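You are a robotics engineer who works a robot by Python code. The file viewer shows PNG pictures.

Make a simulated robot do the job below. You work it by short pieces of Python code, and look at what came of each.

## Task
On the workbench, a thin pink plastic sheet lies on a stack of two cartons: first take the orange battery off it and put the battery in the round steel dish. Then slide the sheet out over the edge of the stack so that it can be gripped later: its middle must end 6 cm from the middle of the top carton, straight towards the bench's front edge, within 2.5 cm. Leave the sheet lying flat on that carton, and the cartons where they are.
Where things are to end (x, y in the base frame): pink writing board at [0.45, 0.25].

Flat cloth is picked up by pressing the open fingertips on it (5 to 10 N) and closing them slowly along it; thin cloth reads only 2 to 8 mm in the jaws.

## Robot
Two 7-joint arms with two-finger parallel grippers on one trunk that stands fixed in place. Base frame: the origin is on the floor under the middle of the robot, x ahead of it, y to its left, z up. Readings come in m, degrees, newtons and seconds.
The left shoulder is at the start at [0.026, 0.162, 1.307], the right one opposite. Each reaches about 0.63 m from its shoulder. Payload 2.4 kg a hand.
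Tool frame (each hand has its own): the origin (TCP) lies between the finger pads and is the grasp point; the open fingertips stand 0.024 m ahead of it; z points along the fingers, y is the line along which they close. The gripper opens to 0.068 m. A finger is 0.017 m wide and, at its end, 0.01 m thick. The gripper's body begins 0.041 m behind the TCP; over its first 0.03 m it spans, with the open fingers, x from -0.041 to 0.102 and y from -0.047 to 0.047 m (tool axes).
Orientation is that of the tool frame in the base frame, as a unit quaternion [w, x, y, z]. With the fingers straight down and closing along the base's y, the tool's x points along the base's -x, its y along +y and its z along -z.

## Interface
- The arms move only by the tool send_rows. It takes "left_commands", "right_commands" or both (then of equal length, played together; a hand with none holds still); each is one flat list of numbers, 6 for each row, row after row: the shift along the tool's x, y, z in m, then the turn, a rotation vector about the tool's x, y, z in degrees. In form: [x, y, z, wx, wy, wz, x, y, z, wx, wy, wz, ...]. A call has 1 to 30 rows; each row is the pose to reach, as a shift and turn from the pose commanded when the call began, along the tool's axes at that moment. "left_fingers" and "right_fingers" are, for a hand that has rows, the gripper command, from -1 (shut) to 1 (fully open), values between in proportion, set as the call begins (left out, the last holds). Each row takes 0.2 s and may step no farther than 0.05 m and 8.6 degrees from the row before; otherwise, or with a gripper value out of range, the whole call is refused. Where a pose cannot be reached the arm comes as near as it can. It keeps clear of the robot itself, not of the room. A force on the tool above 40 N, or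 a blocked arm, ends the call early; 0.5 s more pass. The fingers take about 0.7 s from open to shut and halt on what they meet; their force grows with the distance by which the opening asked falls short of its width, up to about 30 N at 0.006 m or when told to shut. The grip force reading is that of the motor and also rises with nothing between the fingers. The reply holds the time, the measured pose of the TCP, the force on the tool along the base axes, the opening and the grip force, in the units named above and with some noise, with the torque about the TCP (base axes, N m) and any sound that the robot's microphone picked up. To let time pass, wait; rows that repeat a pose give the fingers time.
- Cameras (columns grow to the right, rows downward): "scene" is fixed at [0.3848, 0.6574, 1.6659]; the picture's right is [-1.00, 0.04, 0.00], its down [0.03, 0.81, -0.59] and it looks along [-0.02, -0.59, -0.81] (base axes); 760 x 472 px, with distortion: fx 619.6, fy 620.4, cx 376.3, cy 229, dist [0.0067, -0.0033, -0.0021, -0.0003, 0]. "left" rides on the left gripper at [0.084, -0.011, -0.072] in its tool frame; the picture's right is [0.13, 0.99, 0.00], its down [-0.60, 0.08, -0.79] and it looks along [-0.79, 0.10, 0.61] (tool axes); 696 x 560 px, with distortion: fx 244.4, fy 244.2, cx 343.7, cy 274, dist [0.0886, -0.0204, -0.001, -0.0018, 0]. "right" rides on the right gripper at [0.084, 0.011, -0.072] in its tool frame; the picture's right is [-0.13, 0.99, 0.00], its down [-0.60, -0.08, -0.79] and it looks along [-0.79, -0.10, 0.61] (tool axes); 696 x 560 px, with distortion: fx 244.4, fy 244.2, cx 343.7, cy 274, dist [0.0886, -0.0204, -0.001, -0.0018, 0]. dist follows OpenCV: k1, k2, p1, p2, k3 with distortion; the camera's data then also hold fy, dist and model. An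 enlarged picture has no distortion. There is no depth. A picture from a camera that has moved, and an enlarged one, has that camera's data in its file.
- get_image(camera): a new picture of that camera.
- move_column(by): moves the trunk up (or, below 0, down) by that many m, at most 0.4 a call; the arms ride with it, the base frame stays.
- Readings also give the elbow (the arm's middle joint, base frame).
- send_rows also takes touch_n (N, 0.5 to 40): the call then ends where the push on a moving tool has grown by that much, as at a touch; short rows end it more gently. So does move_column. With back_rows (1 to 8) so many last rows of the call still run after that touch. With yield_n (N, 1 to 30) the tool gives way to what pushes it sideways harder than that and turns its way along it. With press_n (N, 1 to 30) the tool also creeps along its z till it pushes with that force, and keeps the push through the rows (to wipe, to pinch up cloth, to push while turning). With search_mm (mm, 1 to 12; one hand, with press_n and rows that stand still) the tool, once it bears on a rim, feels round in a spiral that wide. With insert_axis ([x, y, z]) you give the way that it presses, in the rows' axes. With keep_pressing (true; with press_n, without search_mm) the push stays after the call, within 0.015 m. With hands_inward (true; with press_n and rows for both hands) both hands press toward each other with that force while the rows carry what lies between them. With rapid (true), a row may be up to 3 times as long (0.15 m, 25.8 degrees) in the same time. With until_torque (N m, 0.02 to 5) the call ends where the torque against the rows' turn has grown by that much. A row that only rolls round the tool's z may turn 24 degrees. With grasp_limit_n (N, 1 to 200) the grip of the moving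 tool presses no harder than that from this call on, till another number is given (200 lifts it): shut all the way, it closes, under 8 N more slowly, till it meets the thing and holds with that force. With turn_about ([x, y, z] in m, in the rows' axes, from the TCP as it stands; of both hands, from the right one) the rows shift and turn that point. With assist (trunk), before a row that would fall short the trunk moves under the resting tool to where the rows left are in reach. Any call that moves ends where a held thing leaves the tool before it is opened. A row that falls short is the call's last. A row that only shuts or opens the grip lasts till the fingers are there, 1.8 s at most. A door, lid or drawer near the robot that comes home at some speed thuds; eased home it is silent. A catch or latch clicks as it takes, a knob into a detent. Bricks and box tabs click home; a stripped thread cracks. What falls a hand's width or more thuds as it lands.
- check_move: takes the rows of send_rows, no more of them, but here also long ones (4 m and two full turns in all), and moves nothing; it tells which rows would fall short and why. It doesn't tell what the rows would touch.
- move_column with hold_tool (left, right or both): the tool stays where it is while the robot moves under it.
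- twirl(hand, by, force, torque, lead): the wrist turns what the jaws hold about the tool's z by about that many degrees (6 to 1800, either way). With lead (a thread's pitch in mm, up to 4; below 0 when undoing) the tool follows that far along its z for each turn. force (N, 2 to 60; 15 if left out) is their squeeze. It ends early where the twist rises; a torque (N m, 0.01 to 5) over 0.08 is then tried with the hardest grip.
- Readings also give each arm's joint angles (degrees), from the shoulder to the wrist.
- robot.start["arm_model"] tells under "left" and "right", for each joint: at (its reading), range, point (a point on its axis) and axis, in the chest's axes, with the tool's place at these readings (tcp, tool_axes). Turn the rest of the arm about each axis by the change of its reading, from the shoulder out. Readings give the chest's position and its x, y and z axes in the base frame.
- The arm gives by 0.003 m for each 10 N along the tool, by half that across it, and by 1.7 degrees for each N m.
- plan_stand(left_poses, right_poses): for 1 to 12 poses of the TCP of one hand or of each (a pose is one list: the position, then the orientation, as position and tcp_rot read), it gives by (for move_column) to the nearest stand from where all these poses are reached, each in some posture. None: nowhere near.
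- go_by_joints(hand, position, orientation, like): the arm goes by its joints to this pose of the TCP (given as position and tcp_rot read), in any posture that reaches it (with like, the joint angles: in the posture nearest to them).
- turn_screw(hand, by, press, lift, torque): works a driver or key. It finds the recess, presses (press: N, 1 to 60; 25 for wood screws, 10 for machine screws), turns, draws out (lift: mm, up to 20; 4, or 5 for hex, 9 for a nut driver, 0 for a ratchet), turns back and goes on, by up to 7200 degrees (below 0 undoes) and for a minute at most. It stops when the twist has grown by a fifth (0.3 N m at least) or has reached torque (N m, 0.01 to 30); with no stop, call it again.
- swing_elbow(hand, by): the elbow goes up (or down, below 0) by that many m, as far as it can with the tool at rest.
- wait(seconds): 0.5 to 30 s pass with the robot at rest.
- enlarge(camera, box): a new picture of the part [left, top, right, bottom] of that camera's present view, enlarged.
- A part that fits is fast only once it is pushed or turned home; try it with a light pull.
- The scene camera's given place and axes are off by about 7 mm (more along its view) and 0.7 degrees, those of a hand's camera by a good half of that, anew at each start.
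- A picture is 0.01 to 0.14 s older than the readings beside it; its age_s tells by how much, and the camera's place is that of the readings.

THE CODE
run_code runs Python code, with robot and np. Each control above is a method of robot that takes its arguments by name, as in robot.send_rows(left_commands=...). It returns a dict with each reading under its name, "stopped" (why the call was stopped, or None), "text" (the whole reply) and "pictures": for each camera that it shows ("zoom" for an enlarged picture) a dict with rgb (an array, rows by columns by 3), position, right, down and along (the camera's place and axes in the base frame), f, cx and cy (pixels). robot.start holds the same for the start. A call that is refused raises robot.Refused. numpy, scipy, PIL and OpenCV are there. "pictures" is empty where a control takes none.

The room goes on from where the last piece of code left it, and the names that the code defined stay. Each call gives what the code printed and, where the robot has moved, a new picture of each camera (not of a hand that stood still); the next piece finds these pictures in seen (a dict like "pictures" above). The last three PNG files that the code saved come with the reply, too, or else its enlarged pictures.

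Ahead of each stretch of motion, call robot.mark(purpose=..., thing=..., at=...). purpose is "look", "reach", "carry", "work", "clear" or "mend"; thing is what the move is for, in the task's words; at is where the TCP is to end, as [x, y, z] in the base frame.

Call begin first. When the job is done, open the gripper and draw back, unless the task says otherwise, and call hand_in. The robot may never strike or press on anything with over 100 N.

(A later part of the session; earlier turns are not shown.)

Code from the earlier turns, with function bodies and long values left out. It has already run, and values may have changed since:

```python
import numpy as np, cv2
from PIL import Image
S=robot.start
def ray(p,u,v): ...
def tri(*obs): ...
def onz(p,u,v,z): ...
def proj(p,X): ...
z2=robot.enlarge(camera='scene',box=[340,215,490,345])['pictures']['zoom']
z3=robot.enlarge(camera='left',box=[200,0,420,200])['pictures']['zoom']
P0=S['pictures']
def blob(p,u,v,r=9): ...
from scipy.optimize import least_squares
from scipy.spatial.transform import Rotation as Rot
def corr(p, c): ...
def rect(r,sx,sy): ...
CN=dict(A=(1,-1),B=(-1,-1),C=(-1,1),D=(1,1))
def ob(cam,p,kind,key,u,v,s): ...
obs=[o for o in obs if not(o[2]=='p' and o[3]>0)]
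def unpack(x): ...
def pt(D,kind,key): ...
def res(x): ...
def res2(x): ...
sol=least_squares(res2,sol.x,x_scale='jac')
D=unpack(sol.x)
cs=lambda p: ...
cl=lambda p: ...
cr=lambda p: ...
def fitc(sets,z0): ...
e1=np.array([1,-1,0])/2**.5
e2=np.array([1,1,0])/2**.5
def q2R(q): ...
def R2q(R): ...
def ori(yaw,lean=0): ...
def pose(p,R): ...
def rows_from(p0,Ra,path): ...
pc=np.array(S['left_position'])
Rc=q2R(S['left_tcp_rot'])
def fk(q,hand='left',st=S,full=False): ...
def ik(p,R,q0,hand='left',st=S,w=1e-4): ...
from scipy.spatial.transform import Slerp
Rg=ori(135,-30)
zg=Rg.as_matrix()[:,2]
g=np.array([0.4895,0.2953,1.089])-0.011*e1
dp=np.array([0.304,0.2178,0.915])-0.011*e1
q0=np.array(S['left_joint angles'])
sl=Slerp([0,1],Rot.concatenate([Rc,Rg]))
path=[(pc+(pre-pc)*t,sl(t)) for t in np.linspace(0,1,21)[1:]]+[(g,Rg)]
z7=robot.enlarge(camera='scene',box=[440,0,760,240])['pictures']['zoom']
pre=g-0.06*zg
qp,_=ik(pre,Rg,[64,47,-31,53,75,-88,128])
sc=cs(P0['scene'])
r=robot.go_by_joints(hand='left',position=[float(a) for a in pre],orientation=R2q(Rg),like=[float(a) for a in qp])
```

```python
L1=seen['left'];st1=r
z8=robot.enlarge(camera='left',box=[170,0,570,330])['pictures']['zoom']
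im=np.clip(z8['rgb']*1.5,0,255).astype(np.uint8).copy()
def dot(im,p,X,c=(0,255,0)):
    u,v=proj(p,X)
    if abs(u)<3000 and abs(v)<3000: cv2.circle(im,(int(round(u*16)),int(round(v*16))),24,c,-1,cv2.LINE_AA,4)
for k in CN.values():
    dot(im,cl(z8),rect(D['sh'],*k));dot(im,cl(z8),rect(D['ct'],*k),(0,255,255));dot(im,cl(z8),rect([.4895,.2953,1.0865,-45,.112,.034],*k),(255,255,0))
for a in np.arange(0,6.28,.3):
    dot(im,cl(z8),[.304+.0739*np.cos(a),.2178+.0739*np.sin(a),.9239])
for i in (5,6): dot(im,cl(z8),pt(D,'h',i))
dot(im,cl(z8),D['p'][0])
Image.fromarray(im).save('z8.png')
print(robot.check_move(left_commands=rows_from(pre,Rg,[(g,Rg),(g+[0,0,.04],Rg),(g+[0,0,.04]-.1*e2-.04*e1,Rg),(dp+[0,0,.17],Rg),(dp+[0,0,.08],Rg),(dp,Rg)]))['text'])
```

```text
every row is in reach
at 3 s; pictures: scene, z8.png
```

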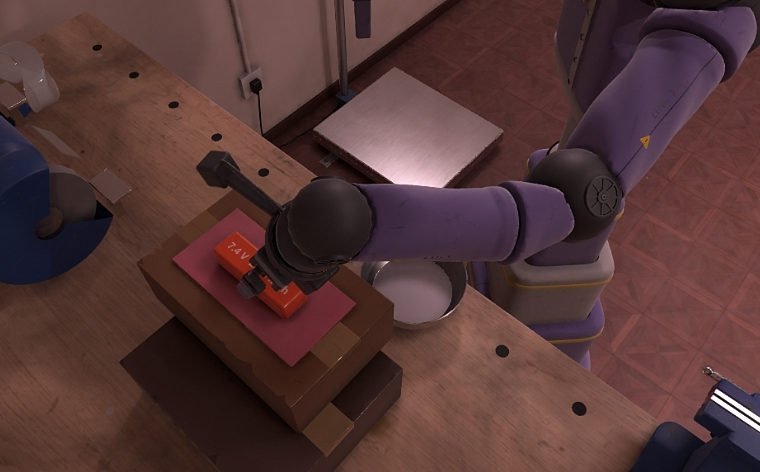

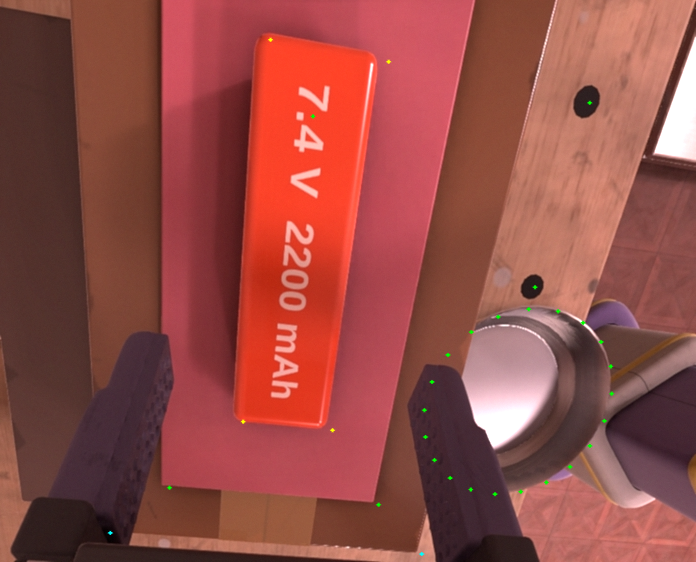

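```python
ob('l',z8,'sh','C',162,484,1.2);ob('l',z8,'sh','B',374,501,1.2);ob('l',z8,'ct','B',417,551,1.5)
ob('l',z8,'h',5,586.5,101.5,1);ob('l',z8,'h',6,532,286.5,1);ob('l',z8,'p',0,299,117,1.5)
sol=least_squares(res2,sol.x,x_scale='jac');D=unpack(sol.x)
for k,v in D.items(): print(k,v)
for o,rr in zip(obs,sol.fun[:2*len(obs)].reshape(-1,2)): print(o[0],o[2],o[3],np.round(rr,1),end='; ')
print()
zt=D['p'][0,2]
B=np.array([onz(cl(z8),*q,zt-0.002) for q in [(254,30),(379,52),(328,430),(232,422)]]);print(B,B.mean(0),np.linalg.norm(B-np.roll(B,1,0),axis=1))
print('rim',fitc([(cs(z2),[(370,61),(270,86),(205,146),(181,210),(569,230),(540,145),(470,85),(530,335),(460,380),(380,394),(310,384)]),(cl(z3),[(280,149),(185,184),(142,280),(180,410),(320,492),(420,453),(461,350),(420,229),(360,172)]),(cl(z8),[(609,390),(530,307),(580,322),(570,463),(520,490)])],.92))
# fingertips in the tool frame
Pm=np.array(st1['left_position']);Rm=q2R(st1['left_tcp_rot'])
for q in [(168,335),(426,365)]:
    o,d=ray(cl(z8),*q);o=Rm.inv().apply(o-Pm);d=Rm.inv().apply(d);print(o+d*(0.023-o[2])/d[2])
```

```text
s [ 0.0022  0.0052 -0.0016 -0.556   0.6448  0.8919]
l [ 0.0025  0.0016 -0.0001 -0.0064 -0.0461 -0.4437]
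r [-0.0016  0.0003  0.0035 -0.0675 -0.1817 -0.2468]
h [  0.87    -0.361    0.88   -45.0406   0.1201]
sh [  0.4908   0.2967   1.0583 -45.0501   0.1996   0.0997]
ct [  0.491    0.2966   1.0542 -44.886    0.2585   0.158 ]
p [[0.5213 0.2713 1.0866]]
s h 0 [-0.3 -0.6]; s h 1 [0.  0.4]; s h 2 [-0.1  0.1]; s h 3 [0.2 0.1]; s h 4 [0.3 0.1]; s h 5 [0.6 0.3]; s h 8 [-0.1 -0. ]; s h 9 [-0.2 -0.2]; l h 0 [0.  0.4]; l h 1 [-0.1 -0.1]; l h 2 [-0.1  0.1]; l h 3 [0.  0.1]; l h 4 [-0.3  0. ]; l h 5 [0.3 0. ]; l h 8 [0. 0.]; r h 3 [ 0.2 -0.1]; r h 4 [-0.2 -0.1]; r h 5 [-0.1  0.1]; r h 6 [0. 0.]; s sh A [0.8 0.3]; s sh B [ 0.3 -0.5]; s sh C [-0.8  0.2]; s sh D [0.1 0.4]; l sh A [ 0.2 -0.8]; l sh B [-1.1  0.8]; l sh C [ 0.3 -0.6]; r sh A [-0.1  0.9]; r sh D [-0.4 -0.1]; s ct A [0.1 0. ]; s ct B [ 0.3 -0.6]; s ct C [ 0.  -0.3]; s ct D [-0.1 -0.6]; s ct B [0.2 0.8]; s ct D [-0.3  0.2]; l ct B [-0.6  0.1]; r ct D [ 0.1 -0.2]; s p 0 [-0.8 -0.5]; l p 0 [ 3.1 -0.7]; r p 0 [ 0.5 -1.1]; l sh C [0.4 0.6]; l sh B [-0.9  0.7]; l ct B [-0.5  0.4]; l h 5 [-0.2  0.2]; l h 6 [ 0.  -0.2]; l p 0 [ 1.  -0.9]; 
[[0.545  0.2691 1.0846]
 [0.5198 0.2434 1.0846]
 [0.4372 0.324  1.0846]
 [0.4629 0.3504 1.0846]] [0.4912 0.2967 1.0846] [0.1155 0.036  0.1154 0.0368]
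rim (array([0.3046, 0.2186, 0.9232, 0.0741]), array([ 0.4, -0.3, -0.6,  0.3,  0.1,  0.2,  0.4,  0.6, -0.1, -0.2,  0.5,
       -0.1,  0.1, -0.2, -0.4,  0.3, -0. , -0.1, -0.8,  0. ,  0.2,  0.3,
       -0.2, -0.1, -0.1]))
[ 0.0075 -0.0345  0.023 ]
[0.0069 0.0357 0.023 ]
at 3 s; pictures: none, as the robot has not moved
```

```python
cur=[pre.copy(),Rg]
def go(path,**k):
    r=robot.send_rows(left_commands=rows_from(cur[0],cur[1],path),**k)
    if r['stopped'] is None: cur[0],cur[1]=np.array(path[-1][0]),path[-1][1]
    else: cur[0],cur[1]=np.array(r['left_position']),q2R(r['left_tcp_rot'])
    print('\n'.join(l for l in r['text'].split('\n') if not l.startswith(('right','chest','trunk'))));return r
bc=np.array([0.491,0.2967,1.0885]);g=bc-0.010*e1
robot.mark(purpose='reach',thing='orange battery',at=[float(a) for a in g])
r=go([(pre+(g-pre)*t,Rg) for t in (.25,.55,.8,.94,1)])
if r['stopped'] is None and np.linalg.norm(np.array(r['left_position'])-g)<0.003:
    r=go([(g,Rg)],left_fingers=-1,grasp_limit_n=20)
print(g)
```

```text
clock: 4.7
left_position: [0.4842, 0.3037, 1.0875]
left_tcp_rot: [0.099, 0.893, -0.369, 0.24]
left_force: [0.3, 0.0, 0.2]
left_wrist_torque: [-0.01, -0.01, 0.02]
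left_finger_gap: 0.0679
left_grasp_force: 0.1
left_joint angles: [60.0, 38.6, -28.2, 44.9, 68.9, -80.1, 124.0]
left_elbow: [0.2047, 0.3047, 1.224]
left joints allow a turn about the tool's z of: [290.0, -50.0]
clock: 6.5
left_position: [0.4832, 0.3035, 1.0872]
left_tcp_rot: [0.1, 0.893, -0.37, 0.238]
left_force: [-1.9, 0.9, 4.9]
left_mean force: [0.15, 0.12, 0.49]
left_wrist_torque: [0.04, 0.11, 0.01]
left_finger_gap: 0.0359
left_grasp_force: 18.4
left_joint angles: [60.3, 38.5, -28.2, 44.4, 68.8, -80.5, 123.6]
left_elbow: [0.2075, 0.3024, 1.2226]
left joints allow a turn about the tool's z of: [290.0, -50.0]
[0.4839 0.3038 1.0885]
at 7 s; pictures: scene, left
```

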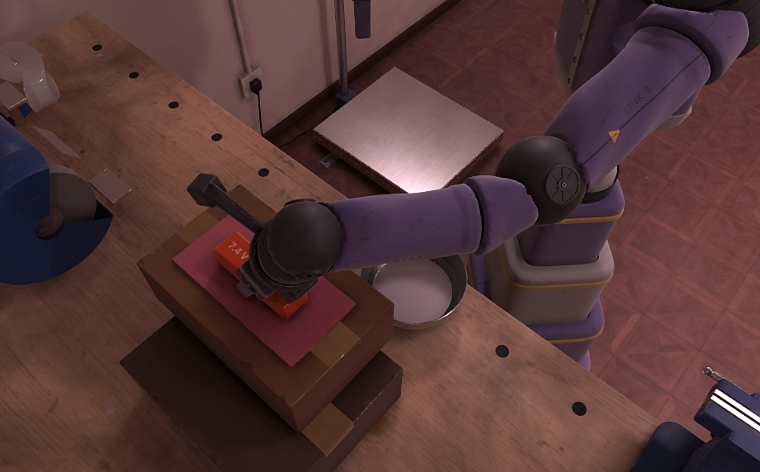

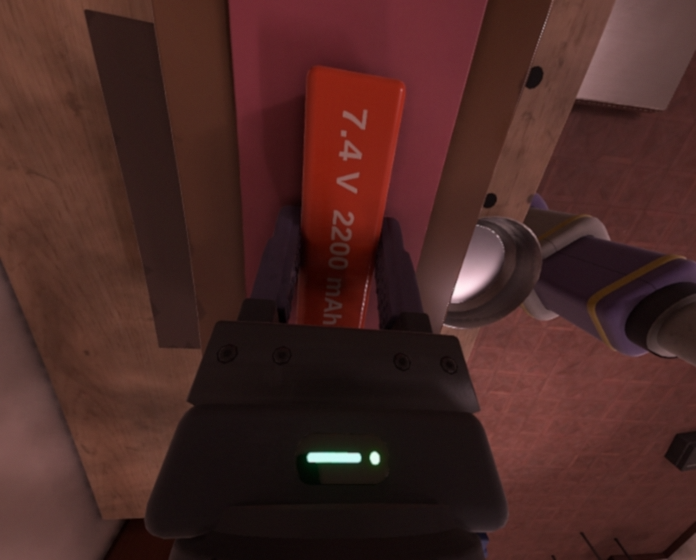

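```python
L2=seen['left'];st2=r
from scipy.interpolate import PchipInterpolator
def curve(W,n):
    W=np.array(W);s=np.r_[0,np.cumsum(np.linalg.norm(np.diff(W,axis=0),axis=1))]
    t=np.linspace(0,1,n+1)[1:];u=0.25*t+0.75*(3*t*t-2*t**3)
    return PchipInterpolator(s,W)(u*s[-1]),u
dc=np.array([0.3046,0.2186,0]);dp=dc-0.0103*e1
over=dp+[0,0,0.968]
W=[g,g+[0,0,.03]-.004*e2,g+[0,0,.045]-.06*e2-.025*e1,g+[0,0,.035]-.13*e2-.055*e1,dp+[0,0,1.07]+.01*e2+.003*e1,dp+[0,0,1.02],over]
pts,u=curve(W,16);path=[(p,Rg) for p in pts]
print(np.linalg.norm(np.diff(np.vstack([g,pts]),axis=0),axis=1))
c=robot.check_move(left_commands=rows_from(*cur,path))['text'];print(c)
if 'every row' in c:
    robot.mark(purpose='carry',thing='orange battery',at=[float(dp[0]),float(dp[1]),0.915])
    r=go(path)
```

```text
[0.0103 0.0146 0.0109 0.022  0.0303 0.0282 0.0303 0.0276 0.0297 0.0316
 0.0262 0.0259 0.0221 0.0182 0.0137 0.0084]
every row is in reach
clock: 10.2
left_position: [0.2957, 0.2244, 0.9697]
left_tcp_rot: [0.1, 0.892, -0.37, 0.238]
left_force: [-0.3, -0.2, -0.5]
left_wrist_torque: [0.08, 0.01, -0.04]
left_finger_gap: 0.0359
left_grasp_force: 17.7
left_joint angles: [-5.0, 59.7, -20.9, 110.1, 62.0, -49.2, 158.3]
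left_elbow: [0.0376, 0.3641, 1.178]
left joints allow a turn about the tool's z of: [350.0, -60.0]
at 10 s; pictures: scene, left
```

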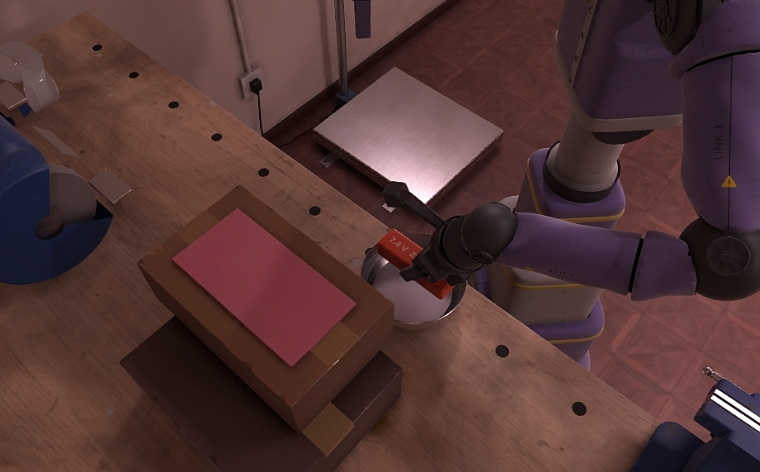

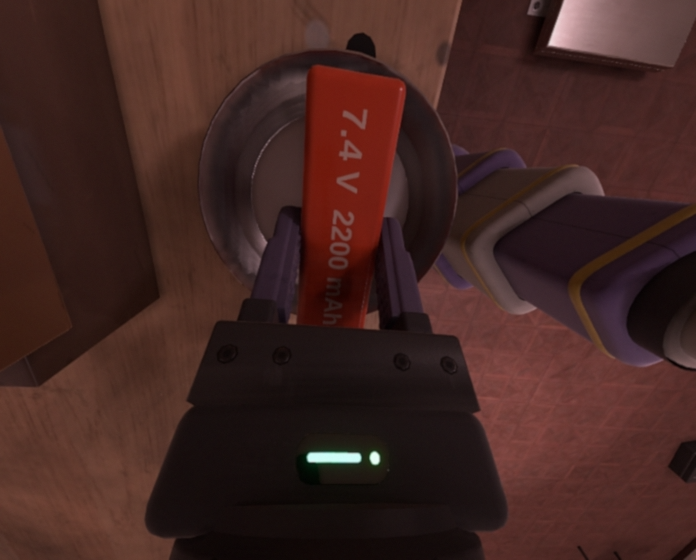

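```python
L3=seen['left'];st3=r
z9=robot.enlarge(camera='left',box=[170,30,490,330])['pictures']['zoom']
im=np.clip(z9['rgb']*1.8,0,255).astype(np.uint8).copy()
for a in np.arange(0,6.28,.2):
    dot(im,cl(z9),[.3046+.0741*np.cos(a),.2186+.0741*np.sin(a),.9232]);dot(im,cl(z9),[.3046+.0572*np.cos(a),.2186+.0572*np.sin(a),.8845],(0,255,255))
Image.fromarray(im).save('z9.png')
z10=robot.enlarge(camera='scene',box=[120,170,420,440])['pictures']['zoom']
Image.fromarray(np.clip(z10['rgb']*1.5,0,255).astype(np.uint8)).save('z10.png')
```

```text
at 10 s; pictures: z9.png, z10.png
```

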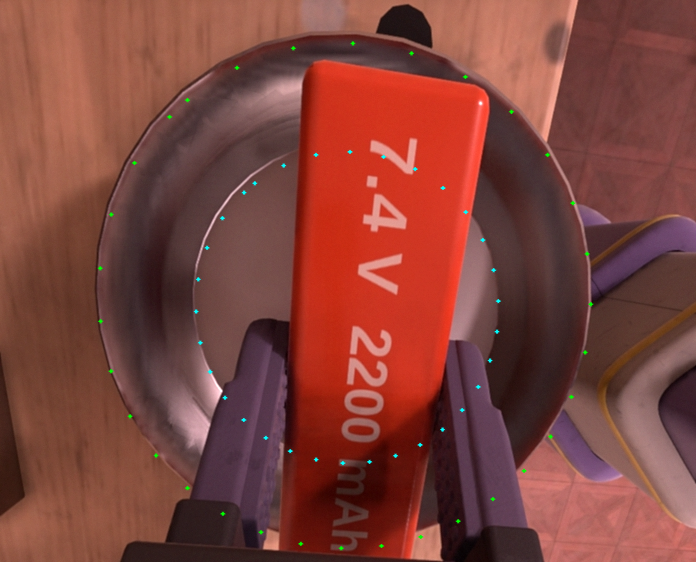

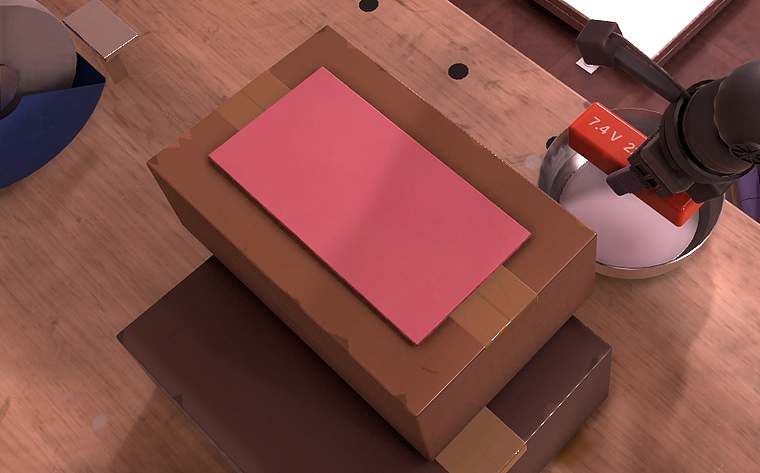

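```python
pp=[(97,290),(115,195),(165,108),(230,60),(330,33),(440,48),(520,108),(574,203),(591,290),(572,400),(125,415),(160,465)]
X=np.array([onz(cl(z9),*q,0.9232)[:2] for q in pp])
s=least_squares(lambda x:np.linalg.norm(X-x[:2],axis=1)-x[2],[.3,.22,.07]);print(s.x,s.fun*1000)
offb=np.array(st2['left_position'])[:2]-bc[:2]
want=s.x[:2]+offb;d=np.r_[want-np.array(st3['left_position'])[:2],0];print(want,d)
assert np.linalg.norm(d)<0.005
cur[0]=np.array(st3['left_position'])
robot.mark(purpose='carry',thing='orange battery',at=[float(want[0]),float(want[1]),0.915])
r=go([(np.r_[want-d[:2]*k,z],Rg) for k,z in ((.5,.957),(0,.941),(0,.930),(0,.925))])
if r['stopped'] is None:
    r=go([(np.r_[want,z],Rg) for z in np.arange(.923,.9105,-.002)],touch_n=2.5)
```

```text
[0.3054 0.2181 0.075 ] [-0.8033 -0.9055  0.1364  0.0598  0.1311  1.2182  0.4025 -0.8832 -0.7386
  0.3599  0.4525  0.57  ]
[0.2976 0.2249] [0.0019 0.0005 0.    ]
clock: 12.1
left_position: [0.2984, 0.2252, 0.9228]
left_tcp_rot: [0.1, 0.892, -0.37, 0.238]
left_force: [0.6, 0.1, -0.6]
left_wrist_torque: [0.01, -0.01, 0.02]
left_finger_gap: 0.0359
left_grasp_force: 17.9
left_joint angles: [-2.1, 52.4, -25.1, 98.3, 61.6, -45.5, 149.6]
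left_elbow: [0.0373, 0.3423, 1.1512]
left joints allow a turn about the tool's z of: [360.0, -70.0]
clock: 13.5
left_position: [0.3003, 0.2252, 0.9193]
left_tcp_rot: [0.1, 0.893, -0.369, 0.238]
left_force: [-0.3, -0.5, 0.8]
left_wrist_torque: [0.03, 0.0, 0.01]
left_finger_gap: 0.0359
left_grasp_force: 17.9
left_joint angles: [-1.8, 51.7, -25.4, 97.1, 61.7, -45.1, 148.7]
left_elbow: [0.0412, 0.3428, 1.1476]
left joints allow a turn about the tool's z of: [360.0, -70.0]
stopped in row 5 (left hand): the force on the tool changed by as much as was asked; the commanded pose now lies on the row's line, as far along as the tool got
at 14 s; pictures: scene, left
```

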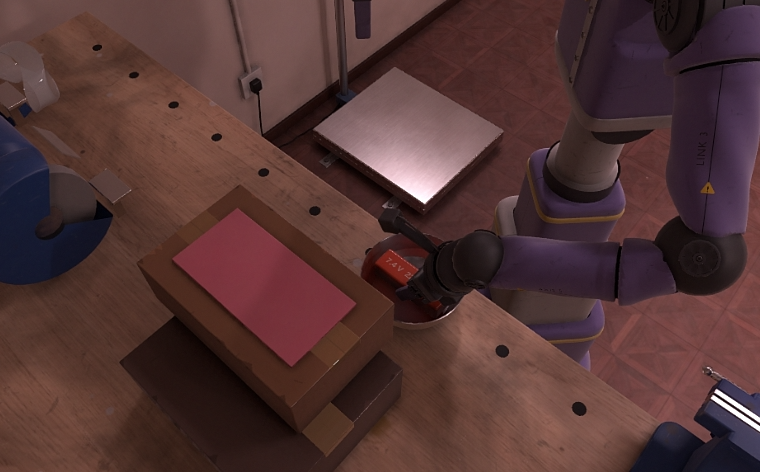

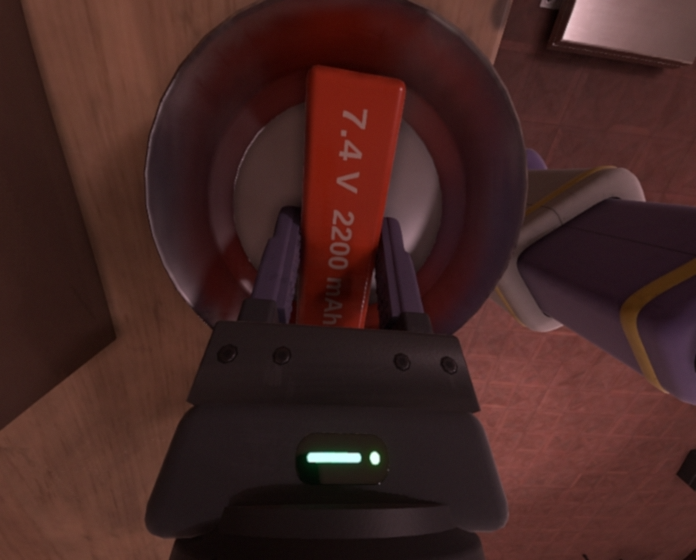

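```python
Rp=ori(150,-28);tipo=Rp.apply([-0.0075,0,0.024]);print(tipo)
cc=np.array([0.491,0.2966,1.0583])
p1=cc+0.008*e2-tipo;p2=p1-0.06*e2
q=np.array(r['left_joint angles'])
for p in (p1+[0,0,.04]-.08*e2,p1+[0,0,.01],p1,p2,p2+[0,0,.05]):
    q,e=ik(p,Rp,q,st=r);print(p,np.round(q),round(e,4))
a0=cur[0].copy();up=a0+[0,0,.075]
W=[up,up+[0,0,.07]+.008*e2+.005*e1,np.r_[up[:2],1.122]+.055*e2+.022*e1,p1+[0,0,.045]-.06*e2-.018*e1,p1+[0,0,.028]-.01*e2,p1+[0,0,.009]]
pts,u=curve(W,14);sl=Slerp([0,1],Rot.concatenate([cur[1],Rp]))
path2=[(p,sl(np.clip((t-.35)/.6,0,1))) for p,t in zip(pts,u)]
path1=[(a0+(up-a0)*t,cur[1]) for t in (.15,.45,.78,1)]
c=robot.check_move(left_commands=rows_from(*cur,path1+path2+[(p1-[0,0,.004],Rp),(p2,Rp)]))['text'];print(c)
robot.mark(purpose='clear',thing='orange battery',at=[float(a) for a in up])
r=go([(a0,cur[1])],left_fingers=0.65)
if r['left_finger_gap']>0.05: r=go(path1)
```

```text
[ 0.004  -0.0023 -0.0247]
[0.4361 0.248  1.123 ] [ 45.  47. -26.  88.  63. -84. 168.] 0.0
[0.4926 0.3046 1.093 ] [ 60.  37. -29.  46.  61. -76. 141.] 0.0
[0.4926 0.3046 1.083 ] [ 60.  36. -29.  45.  61. -75. 140.] 0.0
[0.4502 0.2622 1.083 ] [ 44.  44. -27.  78.  61. -78. 160.] 0.0
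[0.4502 0.2622 1.133 ] [ 50.  46. -26.  81.  63. -86. 164.] 0.0
every row is in reach
clock: 14.1
left_position: [0.3002, 0.226, 0.9186]
left_tcp_rot: [0.1, 0.893, -0.37, 0.238]
left_force: [0.4, -0.8, 0.2]
left_mean force: [-0.38, 0.47, 0.09]
left_wrist_torque: [-0.01, 0.0, 0.01]
left_finger_gap: 0.0557
left_grasp_force: 0.0
left_joint angles: [-2.1, 52.0, -25.3, 97.1, 62.1, -44.9, 148.4]
left_elbow: [0.0424, 0.339, 1.1525]
left joints allow a turn about the tool's z of: [360.0, -70.0]
clock: 15.4
left_position: [0.3002, 0.2262, 0.9945]
left_tcp_rot: [0.1, 0.893, -0.37, 0.238]
left_force: [-0.1, 0.7, 0.4]
left_wrist_torque: [-0.02, 0.0, 0.0]
left_finger_gap: 0.0557
left_grasp_force: 0.0
left_joint angles: [-4.9, 62.5, -17.5, 113.9, 64.5, -52.6, 160.4]
left_elbow: [0.0368, 0.3716, 1.1893]
left joints allow a turn about the tool's z of: [340.0, -70.0]
at 15 s; pictures: scene, left
```

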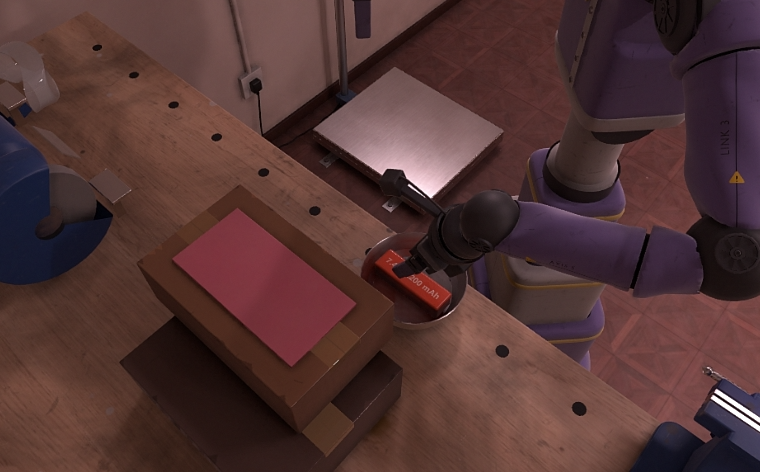

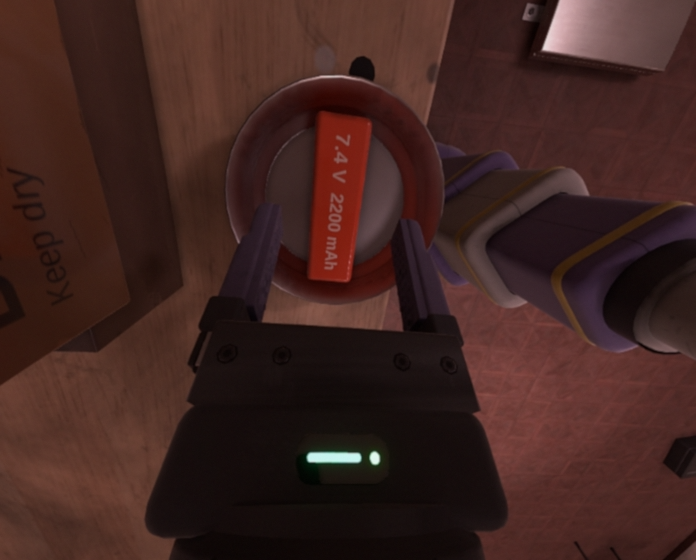

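```python
for p,R in path2: print(round((p-cc)@e2,3),round(p[2]-.025-1.058,3),end=' | ')
print()
robot.mark(purpose='reach',thing='pink plastic sheet',at=[float(a) for a in p1])
r=go(path2,left_fingers=-1)
print(cur[0])
```

```text
-0.185 -0.079 | -0.184 -0.063 | -0.182 -0.043 | -0.178 -0.021 | -0.167 0.005 | -0.147 0.03 | -0.124 0.04 | -0.098 0.043 | -0.07 0.045 | -0.045 0.044 | -0.021 0.038 | -0.005 0.029 | 0.003 0.018 | 0.007 0.009 | 
clock: 19.1
left_position: [0.4906, 0.3056, 1.0927]
left_tcp_rot: [0.062, 0.937, -0.251, 0.234]
left_force: [-0.2, -0.6, -0.4]
left_wrist_torque: [0.02, 0.01, -0.02]
left_finger_gap: 0.0001
left_grasp_force: 0.1
left_joint angles: [57.6, 39.6, -29.4, 52.8, 62.6, -76.9, 144.6]
left_elbow: [0.197, 0.3034, 1.2231]
left joints allow a turn about the tool's z of: [320.0, -30.0]
[0.4926 0.3046 1.092 ]
at 19 s; pictures: scene, left
```

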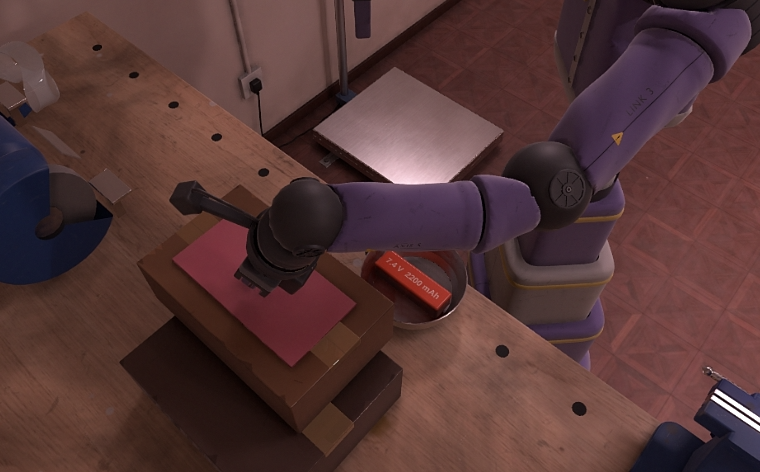

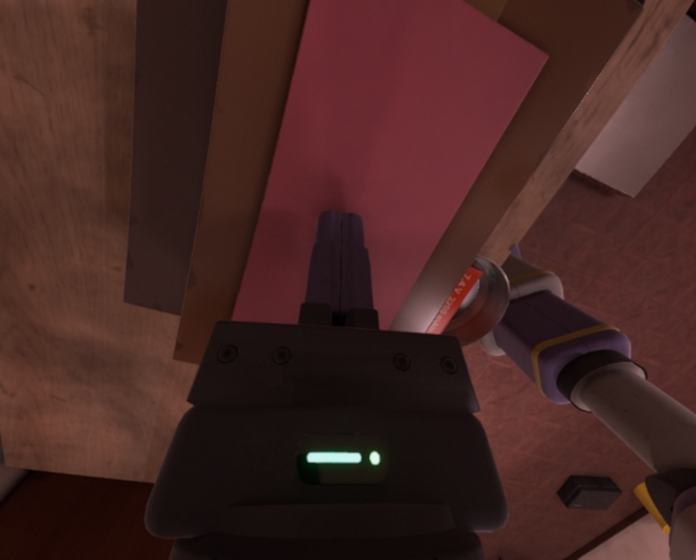

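```python
cur[0]=np.array(r['left_position']);b0=cur[0].copy()
path=[(np.r_[(b0+(p1-b0)*min(1,(i+1)/3)*0.7)[:2],z],Rp) for i,z in enumerate(np.arange(1.090,1.0755,-.002))]
r=go(path,touch_n=3)
```

```text
clock: 20.9
left_position: [0.493, 0.3051, 1.0839]
left_tcp_rot: [0.062, 0.937, -0.251, 0.234]
left_force: [-0.3, 0.0, 2.6]
left_wrist_torque: [0.0, 0.0, 0.0]
left_finger_gap: 0.0001
left_grasp_force: 0.0
left_joint angles: [57.7, 38.4, -29.5, 50.3, 62.2, -75.5, 143.2]
left_elbow: [0.2014, 0.3022, 1.2161]
left joints allow a turn about the tool's z of: [310.0, -30.0]
stopped in row 6 (left hand): the force on the tool changed by as much as was asked; the commanded pose now lies on the row's line, as far along as the tool got
at 21 s; pictures: scene, left
```

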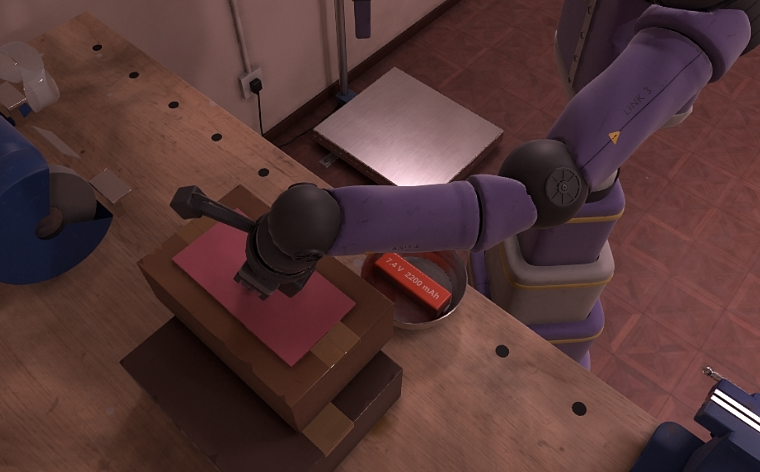

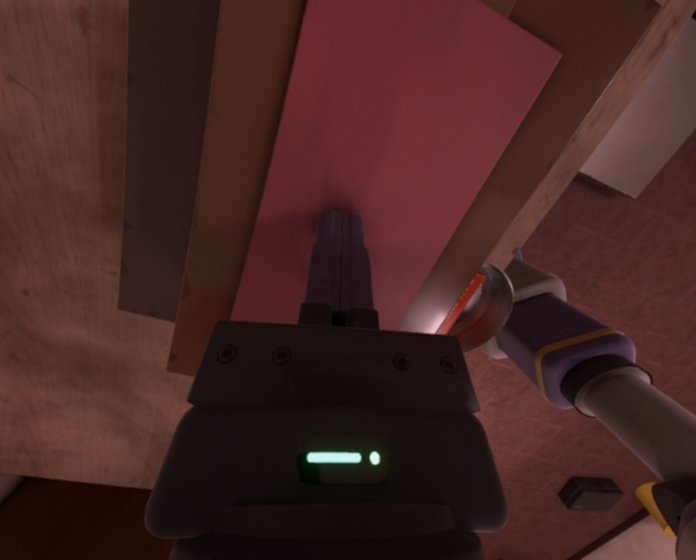

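```python
L4=seen['left'];st4=r;t0=cur[0].copy()
dn=[float(a) for a in cur[1].inv().apply([0,0,-1])]
robot.mark(purpose='work',thing='pink plastic sheet',at=[float(a) for a in t0-0.06*e2])
r=go([(t0-s*e2,cur[1]) for s in (.001,.004,.008,.013,.018,.022,.025)],press_n=5,insert_axis=dn,keep_pressing=True)
```

```text
clock: 22.6
left_position: [0.4737, 0.2881, 1.0834]
left_tcp_rot: [0.061, 0.937, -0.252, 0.236]
left_force: [0.8, 1.6, 4.8]
left_still pressing with: 5
left_wrist_torque: [0.03, -0.07, -0.02]
left_finger_gap: 0.0001
left_grasp_force: 0.1
left_joint angles: [50.2, 42.1, -28.2, 65.4, 62.2, -76.8, 152.1]
left_elbow: [0.1826, 0.3132, 1.203]
left joints allow a turn about the tool's z of: [320.0, -20.0]
at 23 s; pictures: scene, left
```

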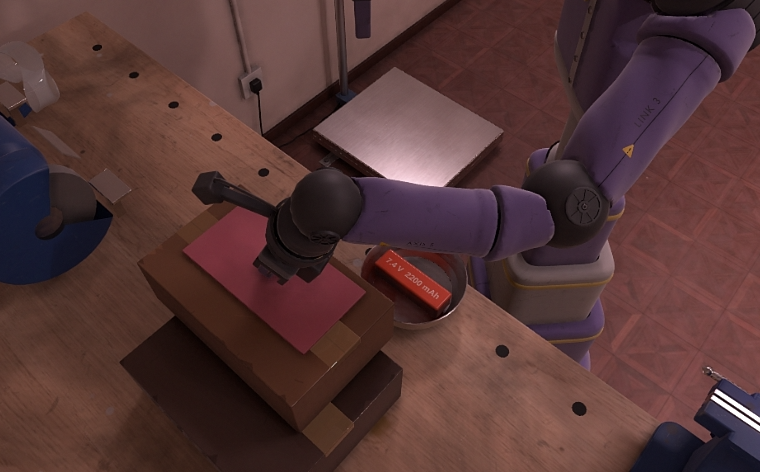

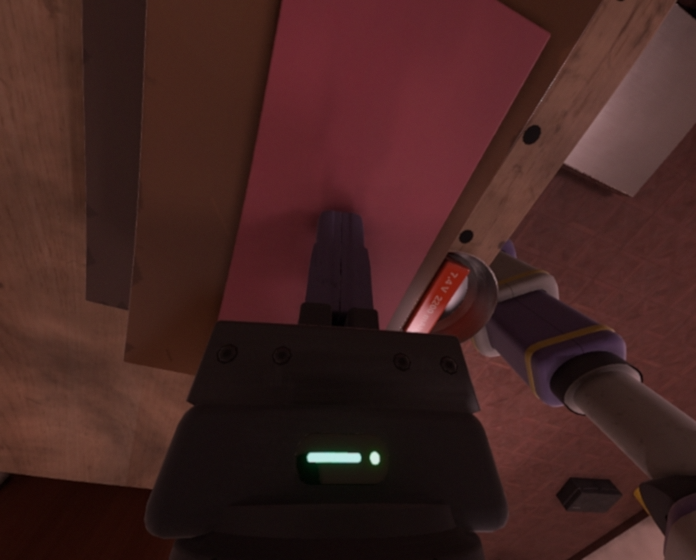

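```python
z11=robot.enlarge(camera='scene',box=[120,170,420,440])['pictures']['zoom']
Image.fromarray(np.clip(z11['rgb']*1.5,0,255).astype(np.uint8)).save('z11.png')
def sheetfit(p,pts):
    def f(x): return np.concatenate([proj(p,rect([x[0],x[1],D['sh'][2],x[2],*D['sh'][4:]],*CN[k]))-np.array(q) for k,q in pts.items()])
    s=least_squares(f,[.48,.28,-45]);d=np.r_[s.x[:2]-D['ct'][:2],0]
    return s.x,'front',-d@e2,'side',d@e1,np.round(s.fun,1)
print(sheetfit(cs(z10),dict(A=(323,66),B=(531,233),C=(418,345),D=(208,157))))
print(sheetfit(cs(seen['scene']),dict(B=(366,292),C=(303,353),D=(182,249))))
```

```text
(array([  0.4907,   0.2966, -44.8848]), 'front', np.float64(0.00010989470635534676), 'side', np.float64(-0.0002165637342215594), array([-0.6,  0.7,  0.8,  0.2, -0.2, -0.2, -0. , -0.7]))
(array([  0.4801,   0.2824, -44.6001]), 'front', np.float64(0.01773699002022351), 'side', np.float64(0.0023340055141763873), array([-0. , -0.7, -0.3,  0.6,  0.3,  0. ]))
at 23 s; pictures: z11.png
```

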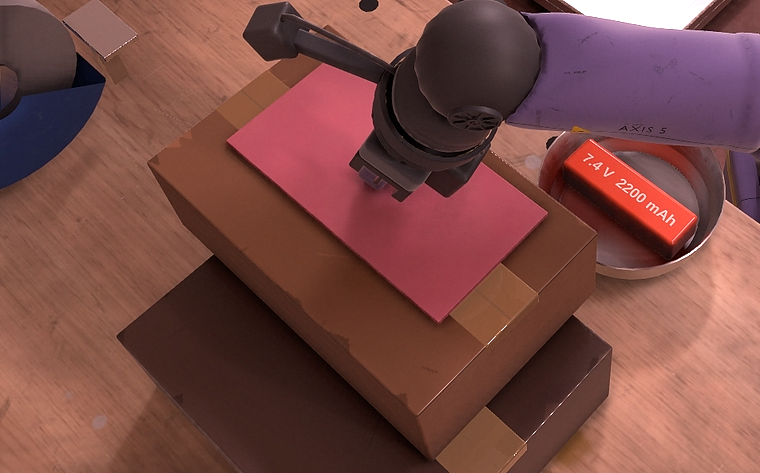

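```python
f=sheetfit(cs(z11),dict(B=(548,213),C=(440,322),D=(226,140)));print(f)
rem=0.06-f[2];assert 0.035<rem<0.045
t1=np.array(r['left_position']);cur[0]=t1.copy()
dv=-rem*e2-0.5*f[4]*e1
robot.mark(purpose='work',thing='pink plastic sheet',at=[float(a) for a in t1+dv])
r=go([(t1+s*dv,cur[1]) for s in (.02,.08,.17,.28,.39,.5,.61,.72,.82,.91,.97,1)],press_n=7,insert_axis=dn,keep_pressing=True)
z12=robot.enlarge(camera='scene',box=[120,170,420,440])['pictures']['zoom']
Image.fromarray(np.clip(z12['rgb']*1.5,0,255).astype(np.uint8)).save('z12.png')
```

```text
(array([  0.4797,   0.2834, -44.165 ]), 'front', np.float64(0.017260613400757525), 'side', np.float64(0.0013064010793913579), array([ 0.8, -0.8, -1. ,  0.2,  0.3,  0.6]))
clock: 25.3
left_position: [0.4437, 0.259, 1.0829]
left_tcp_rot: [0.06, 0.937, -0.251, 0.236]
left_force: [2.8, 1.7, 7.1]
left_still pressing with: 7
left_wrist_torque: [0.03, -0.11, 0.01]
left_finger_gap: 0.0001
left_grasp_force: 0.0
left_joint angles: [40.7, 46.2, -26.4, 84.5, 61.3, -77.9, 164.3]
left_elbow: [0.1527, 0.3302, 1.1876]
left joints allow a turn about the tool's z of: [340.0, -10.0]
at 25 s; pictures: scene, left, z12.png
```

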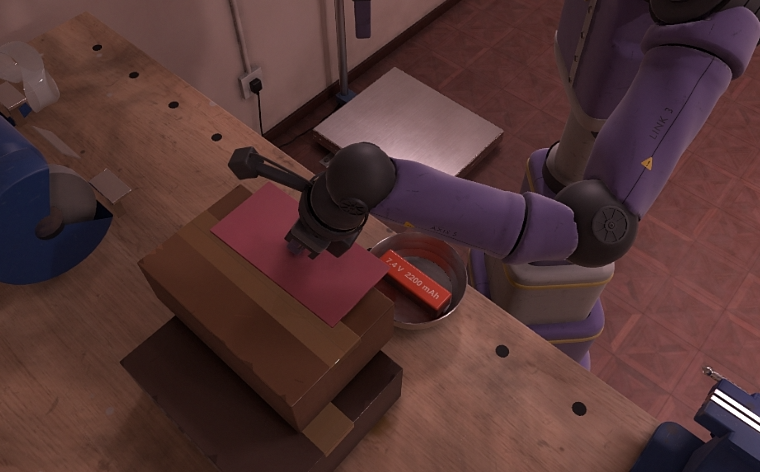

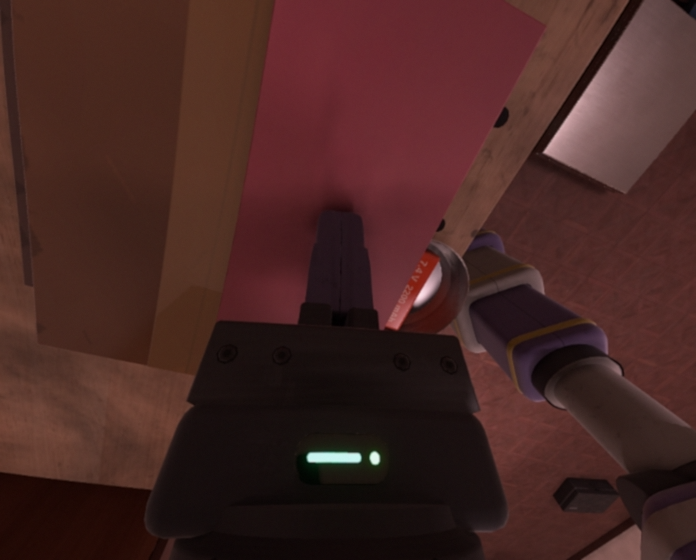

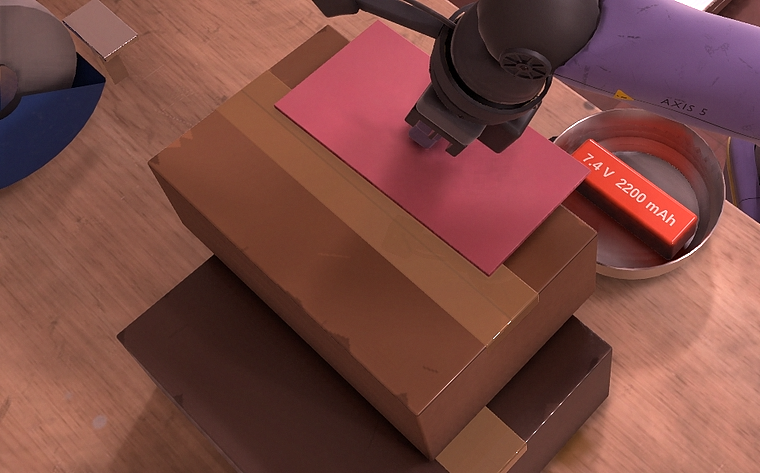

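```python
f=sheetfit(cs(z12),dict(A=(380,19),B=(590,170),C=(489,275),D=(274,104)));print(f)
if abs(f[2]-0.06)<0.008 and abs(f[4])<0.008:
    t2=np.array(r['left_position']);cur[0]=t2.copy();Rn=cur[1]
    mid=t2+[0,0,.03];end=t2+[0,0,.13]-0.05*e1
    pa=[(t2+[0,0,z],Rn) for z in (.004,.015,.03)];pb=[(mid+(end-mid)*t,Rn) for t in (.2,.45,.7,.9,1)]
    c=robot.check_move(left_commands=rows_from(*cur,pa+pb))['text'];print(c)
    if 'every row' in c:
        robot.mark(purpose='clear',thing='pink plastic sheet',at=[float(a) for a in end])
        r=go(pa);r=go(pb,left_fingers=1)
        z13=robot.enlarge(camera='scene',box=[120,170,420,440])['pictures']['zoom']
        Image.fromarray(np.clip(z13['rgb']*1.5,0,255).astype(np.uint8)).save('z13.png')
```

```text
(array([  0.4505,   0.2542, -43.7105]), 'front', np.float64(0.05855468436296936), 'side', np.float64(0.001279003471137923), array([-0.7, -0.3,  1.4,  0.1, -0.7,  0. ,  0. ,  0. ]))
every row is in reach
clock: 26.9
left_position: [0.4444, 0.2574, 1.1106]
left_tcp_rot: [0.062, 0.937, -0.252, 0.233]
left_force: [-0.1, 0.2, 0.1]
left_wrist_torque: [-0.02, -0.01, 0.04]
left_finger_gap: 0.0001
left_grasp_force: 0.0
left_joint angles: [44.0, 46.8, -25.6, 86.3, 62.5, -82.7, 165.9]
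left_elbow: [0.1596, 0.3294, 1.2004]
left joints allow a turn about the tool's z of: [340.0, -90.0]
clock: 28.3
left_position: [0.4093, 0.2921, 1.2103]
left_tcp_rot: [0.062, 0.937, -0.252, 0.233]
left_force: [-0.3, 0.2, -0.6]
left_wrist_torque: [-0.03, 0.01, 0.0]
left_finger_gap: 0.0677
left_grasp_force: 0.1
left_joint angles: [52.0, 56.1, -18.1, 93.3, 73.0, -98.5, 168.2]
left_elbow: [0.153, 0.3552, 1.2389]
left joints allow a turn about the tool's z of: [340.0, -10.0]
at 28 s; pictures: scene, left, z13.png
```

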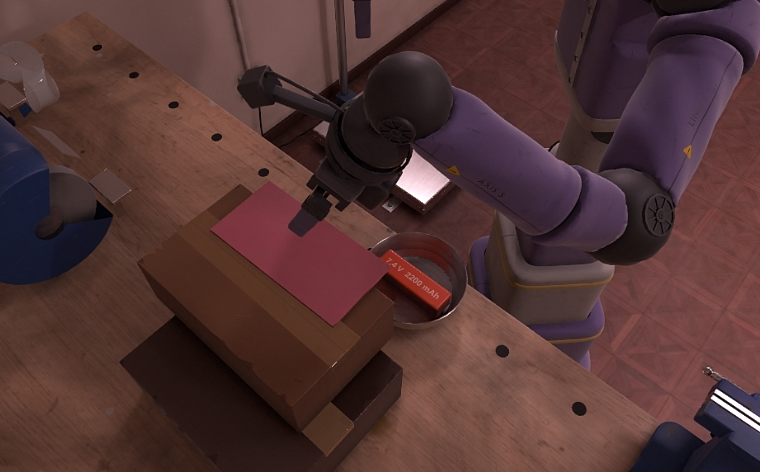

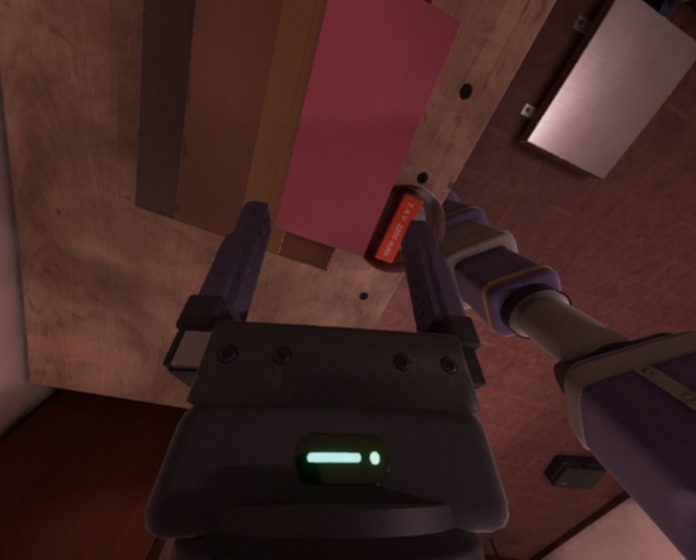

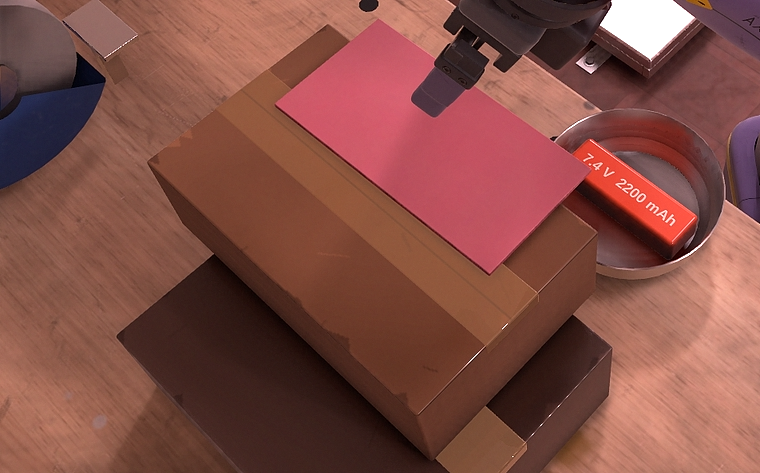

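Request:
hand_in()

```text
Handed in.
```

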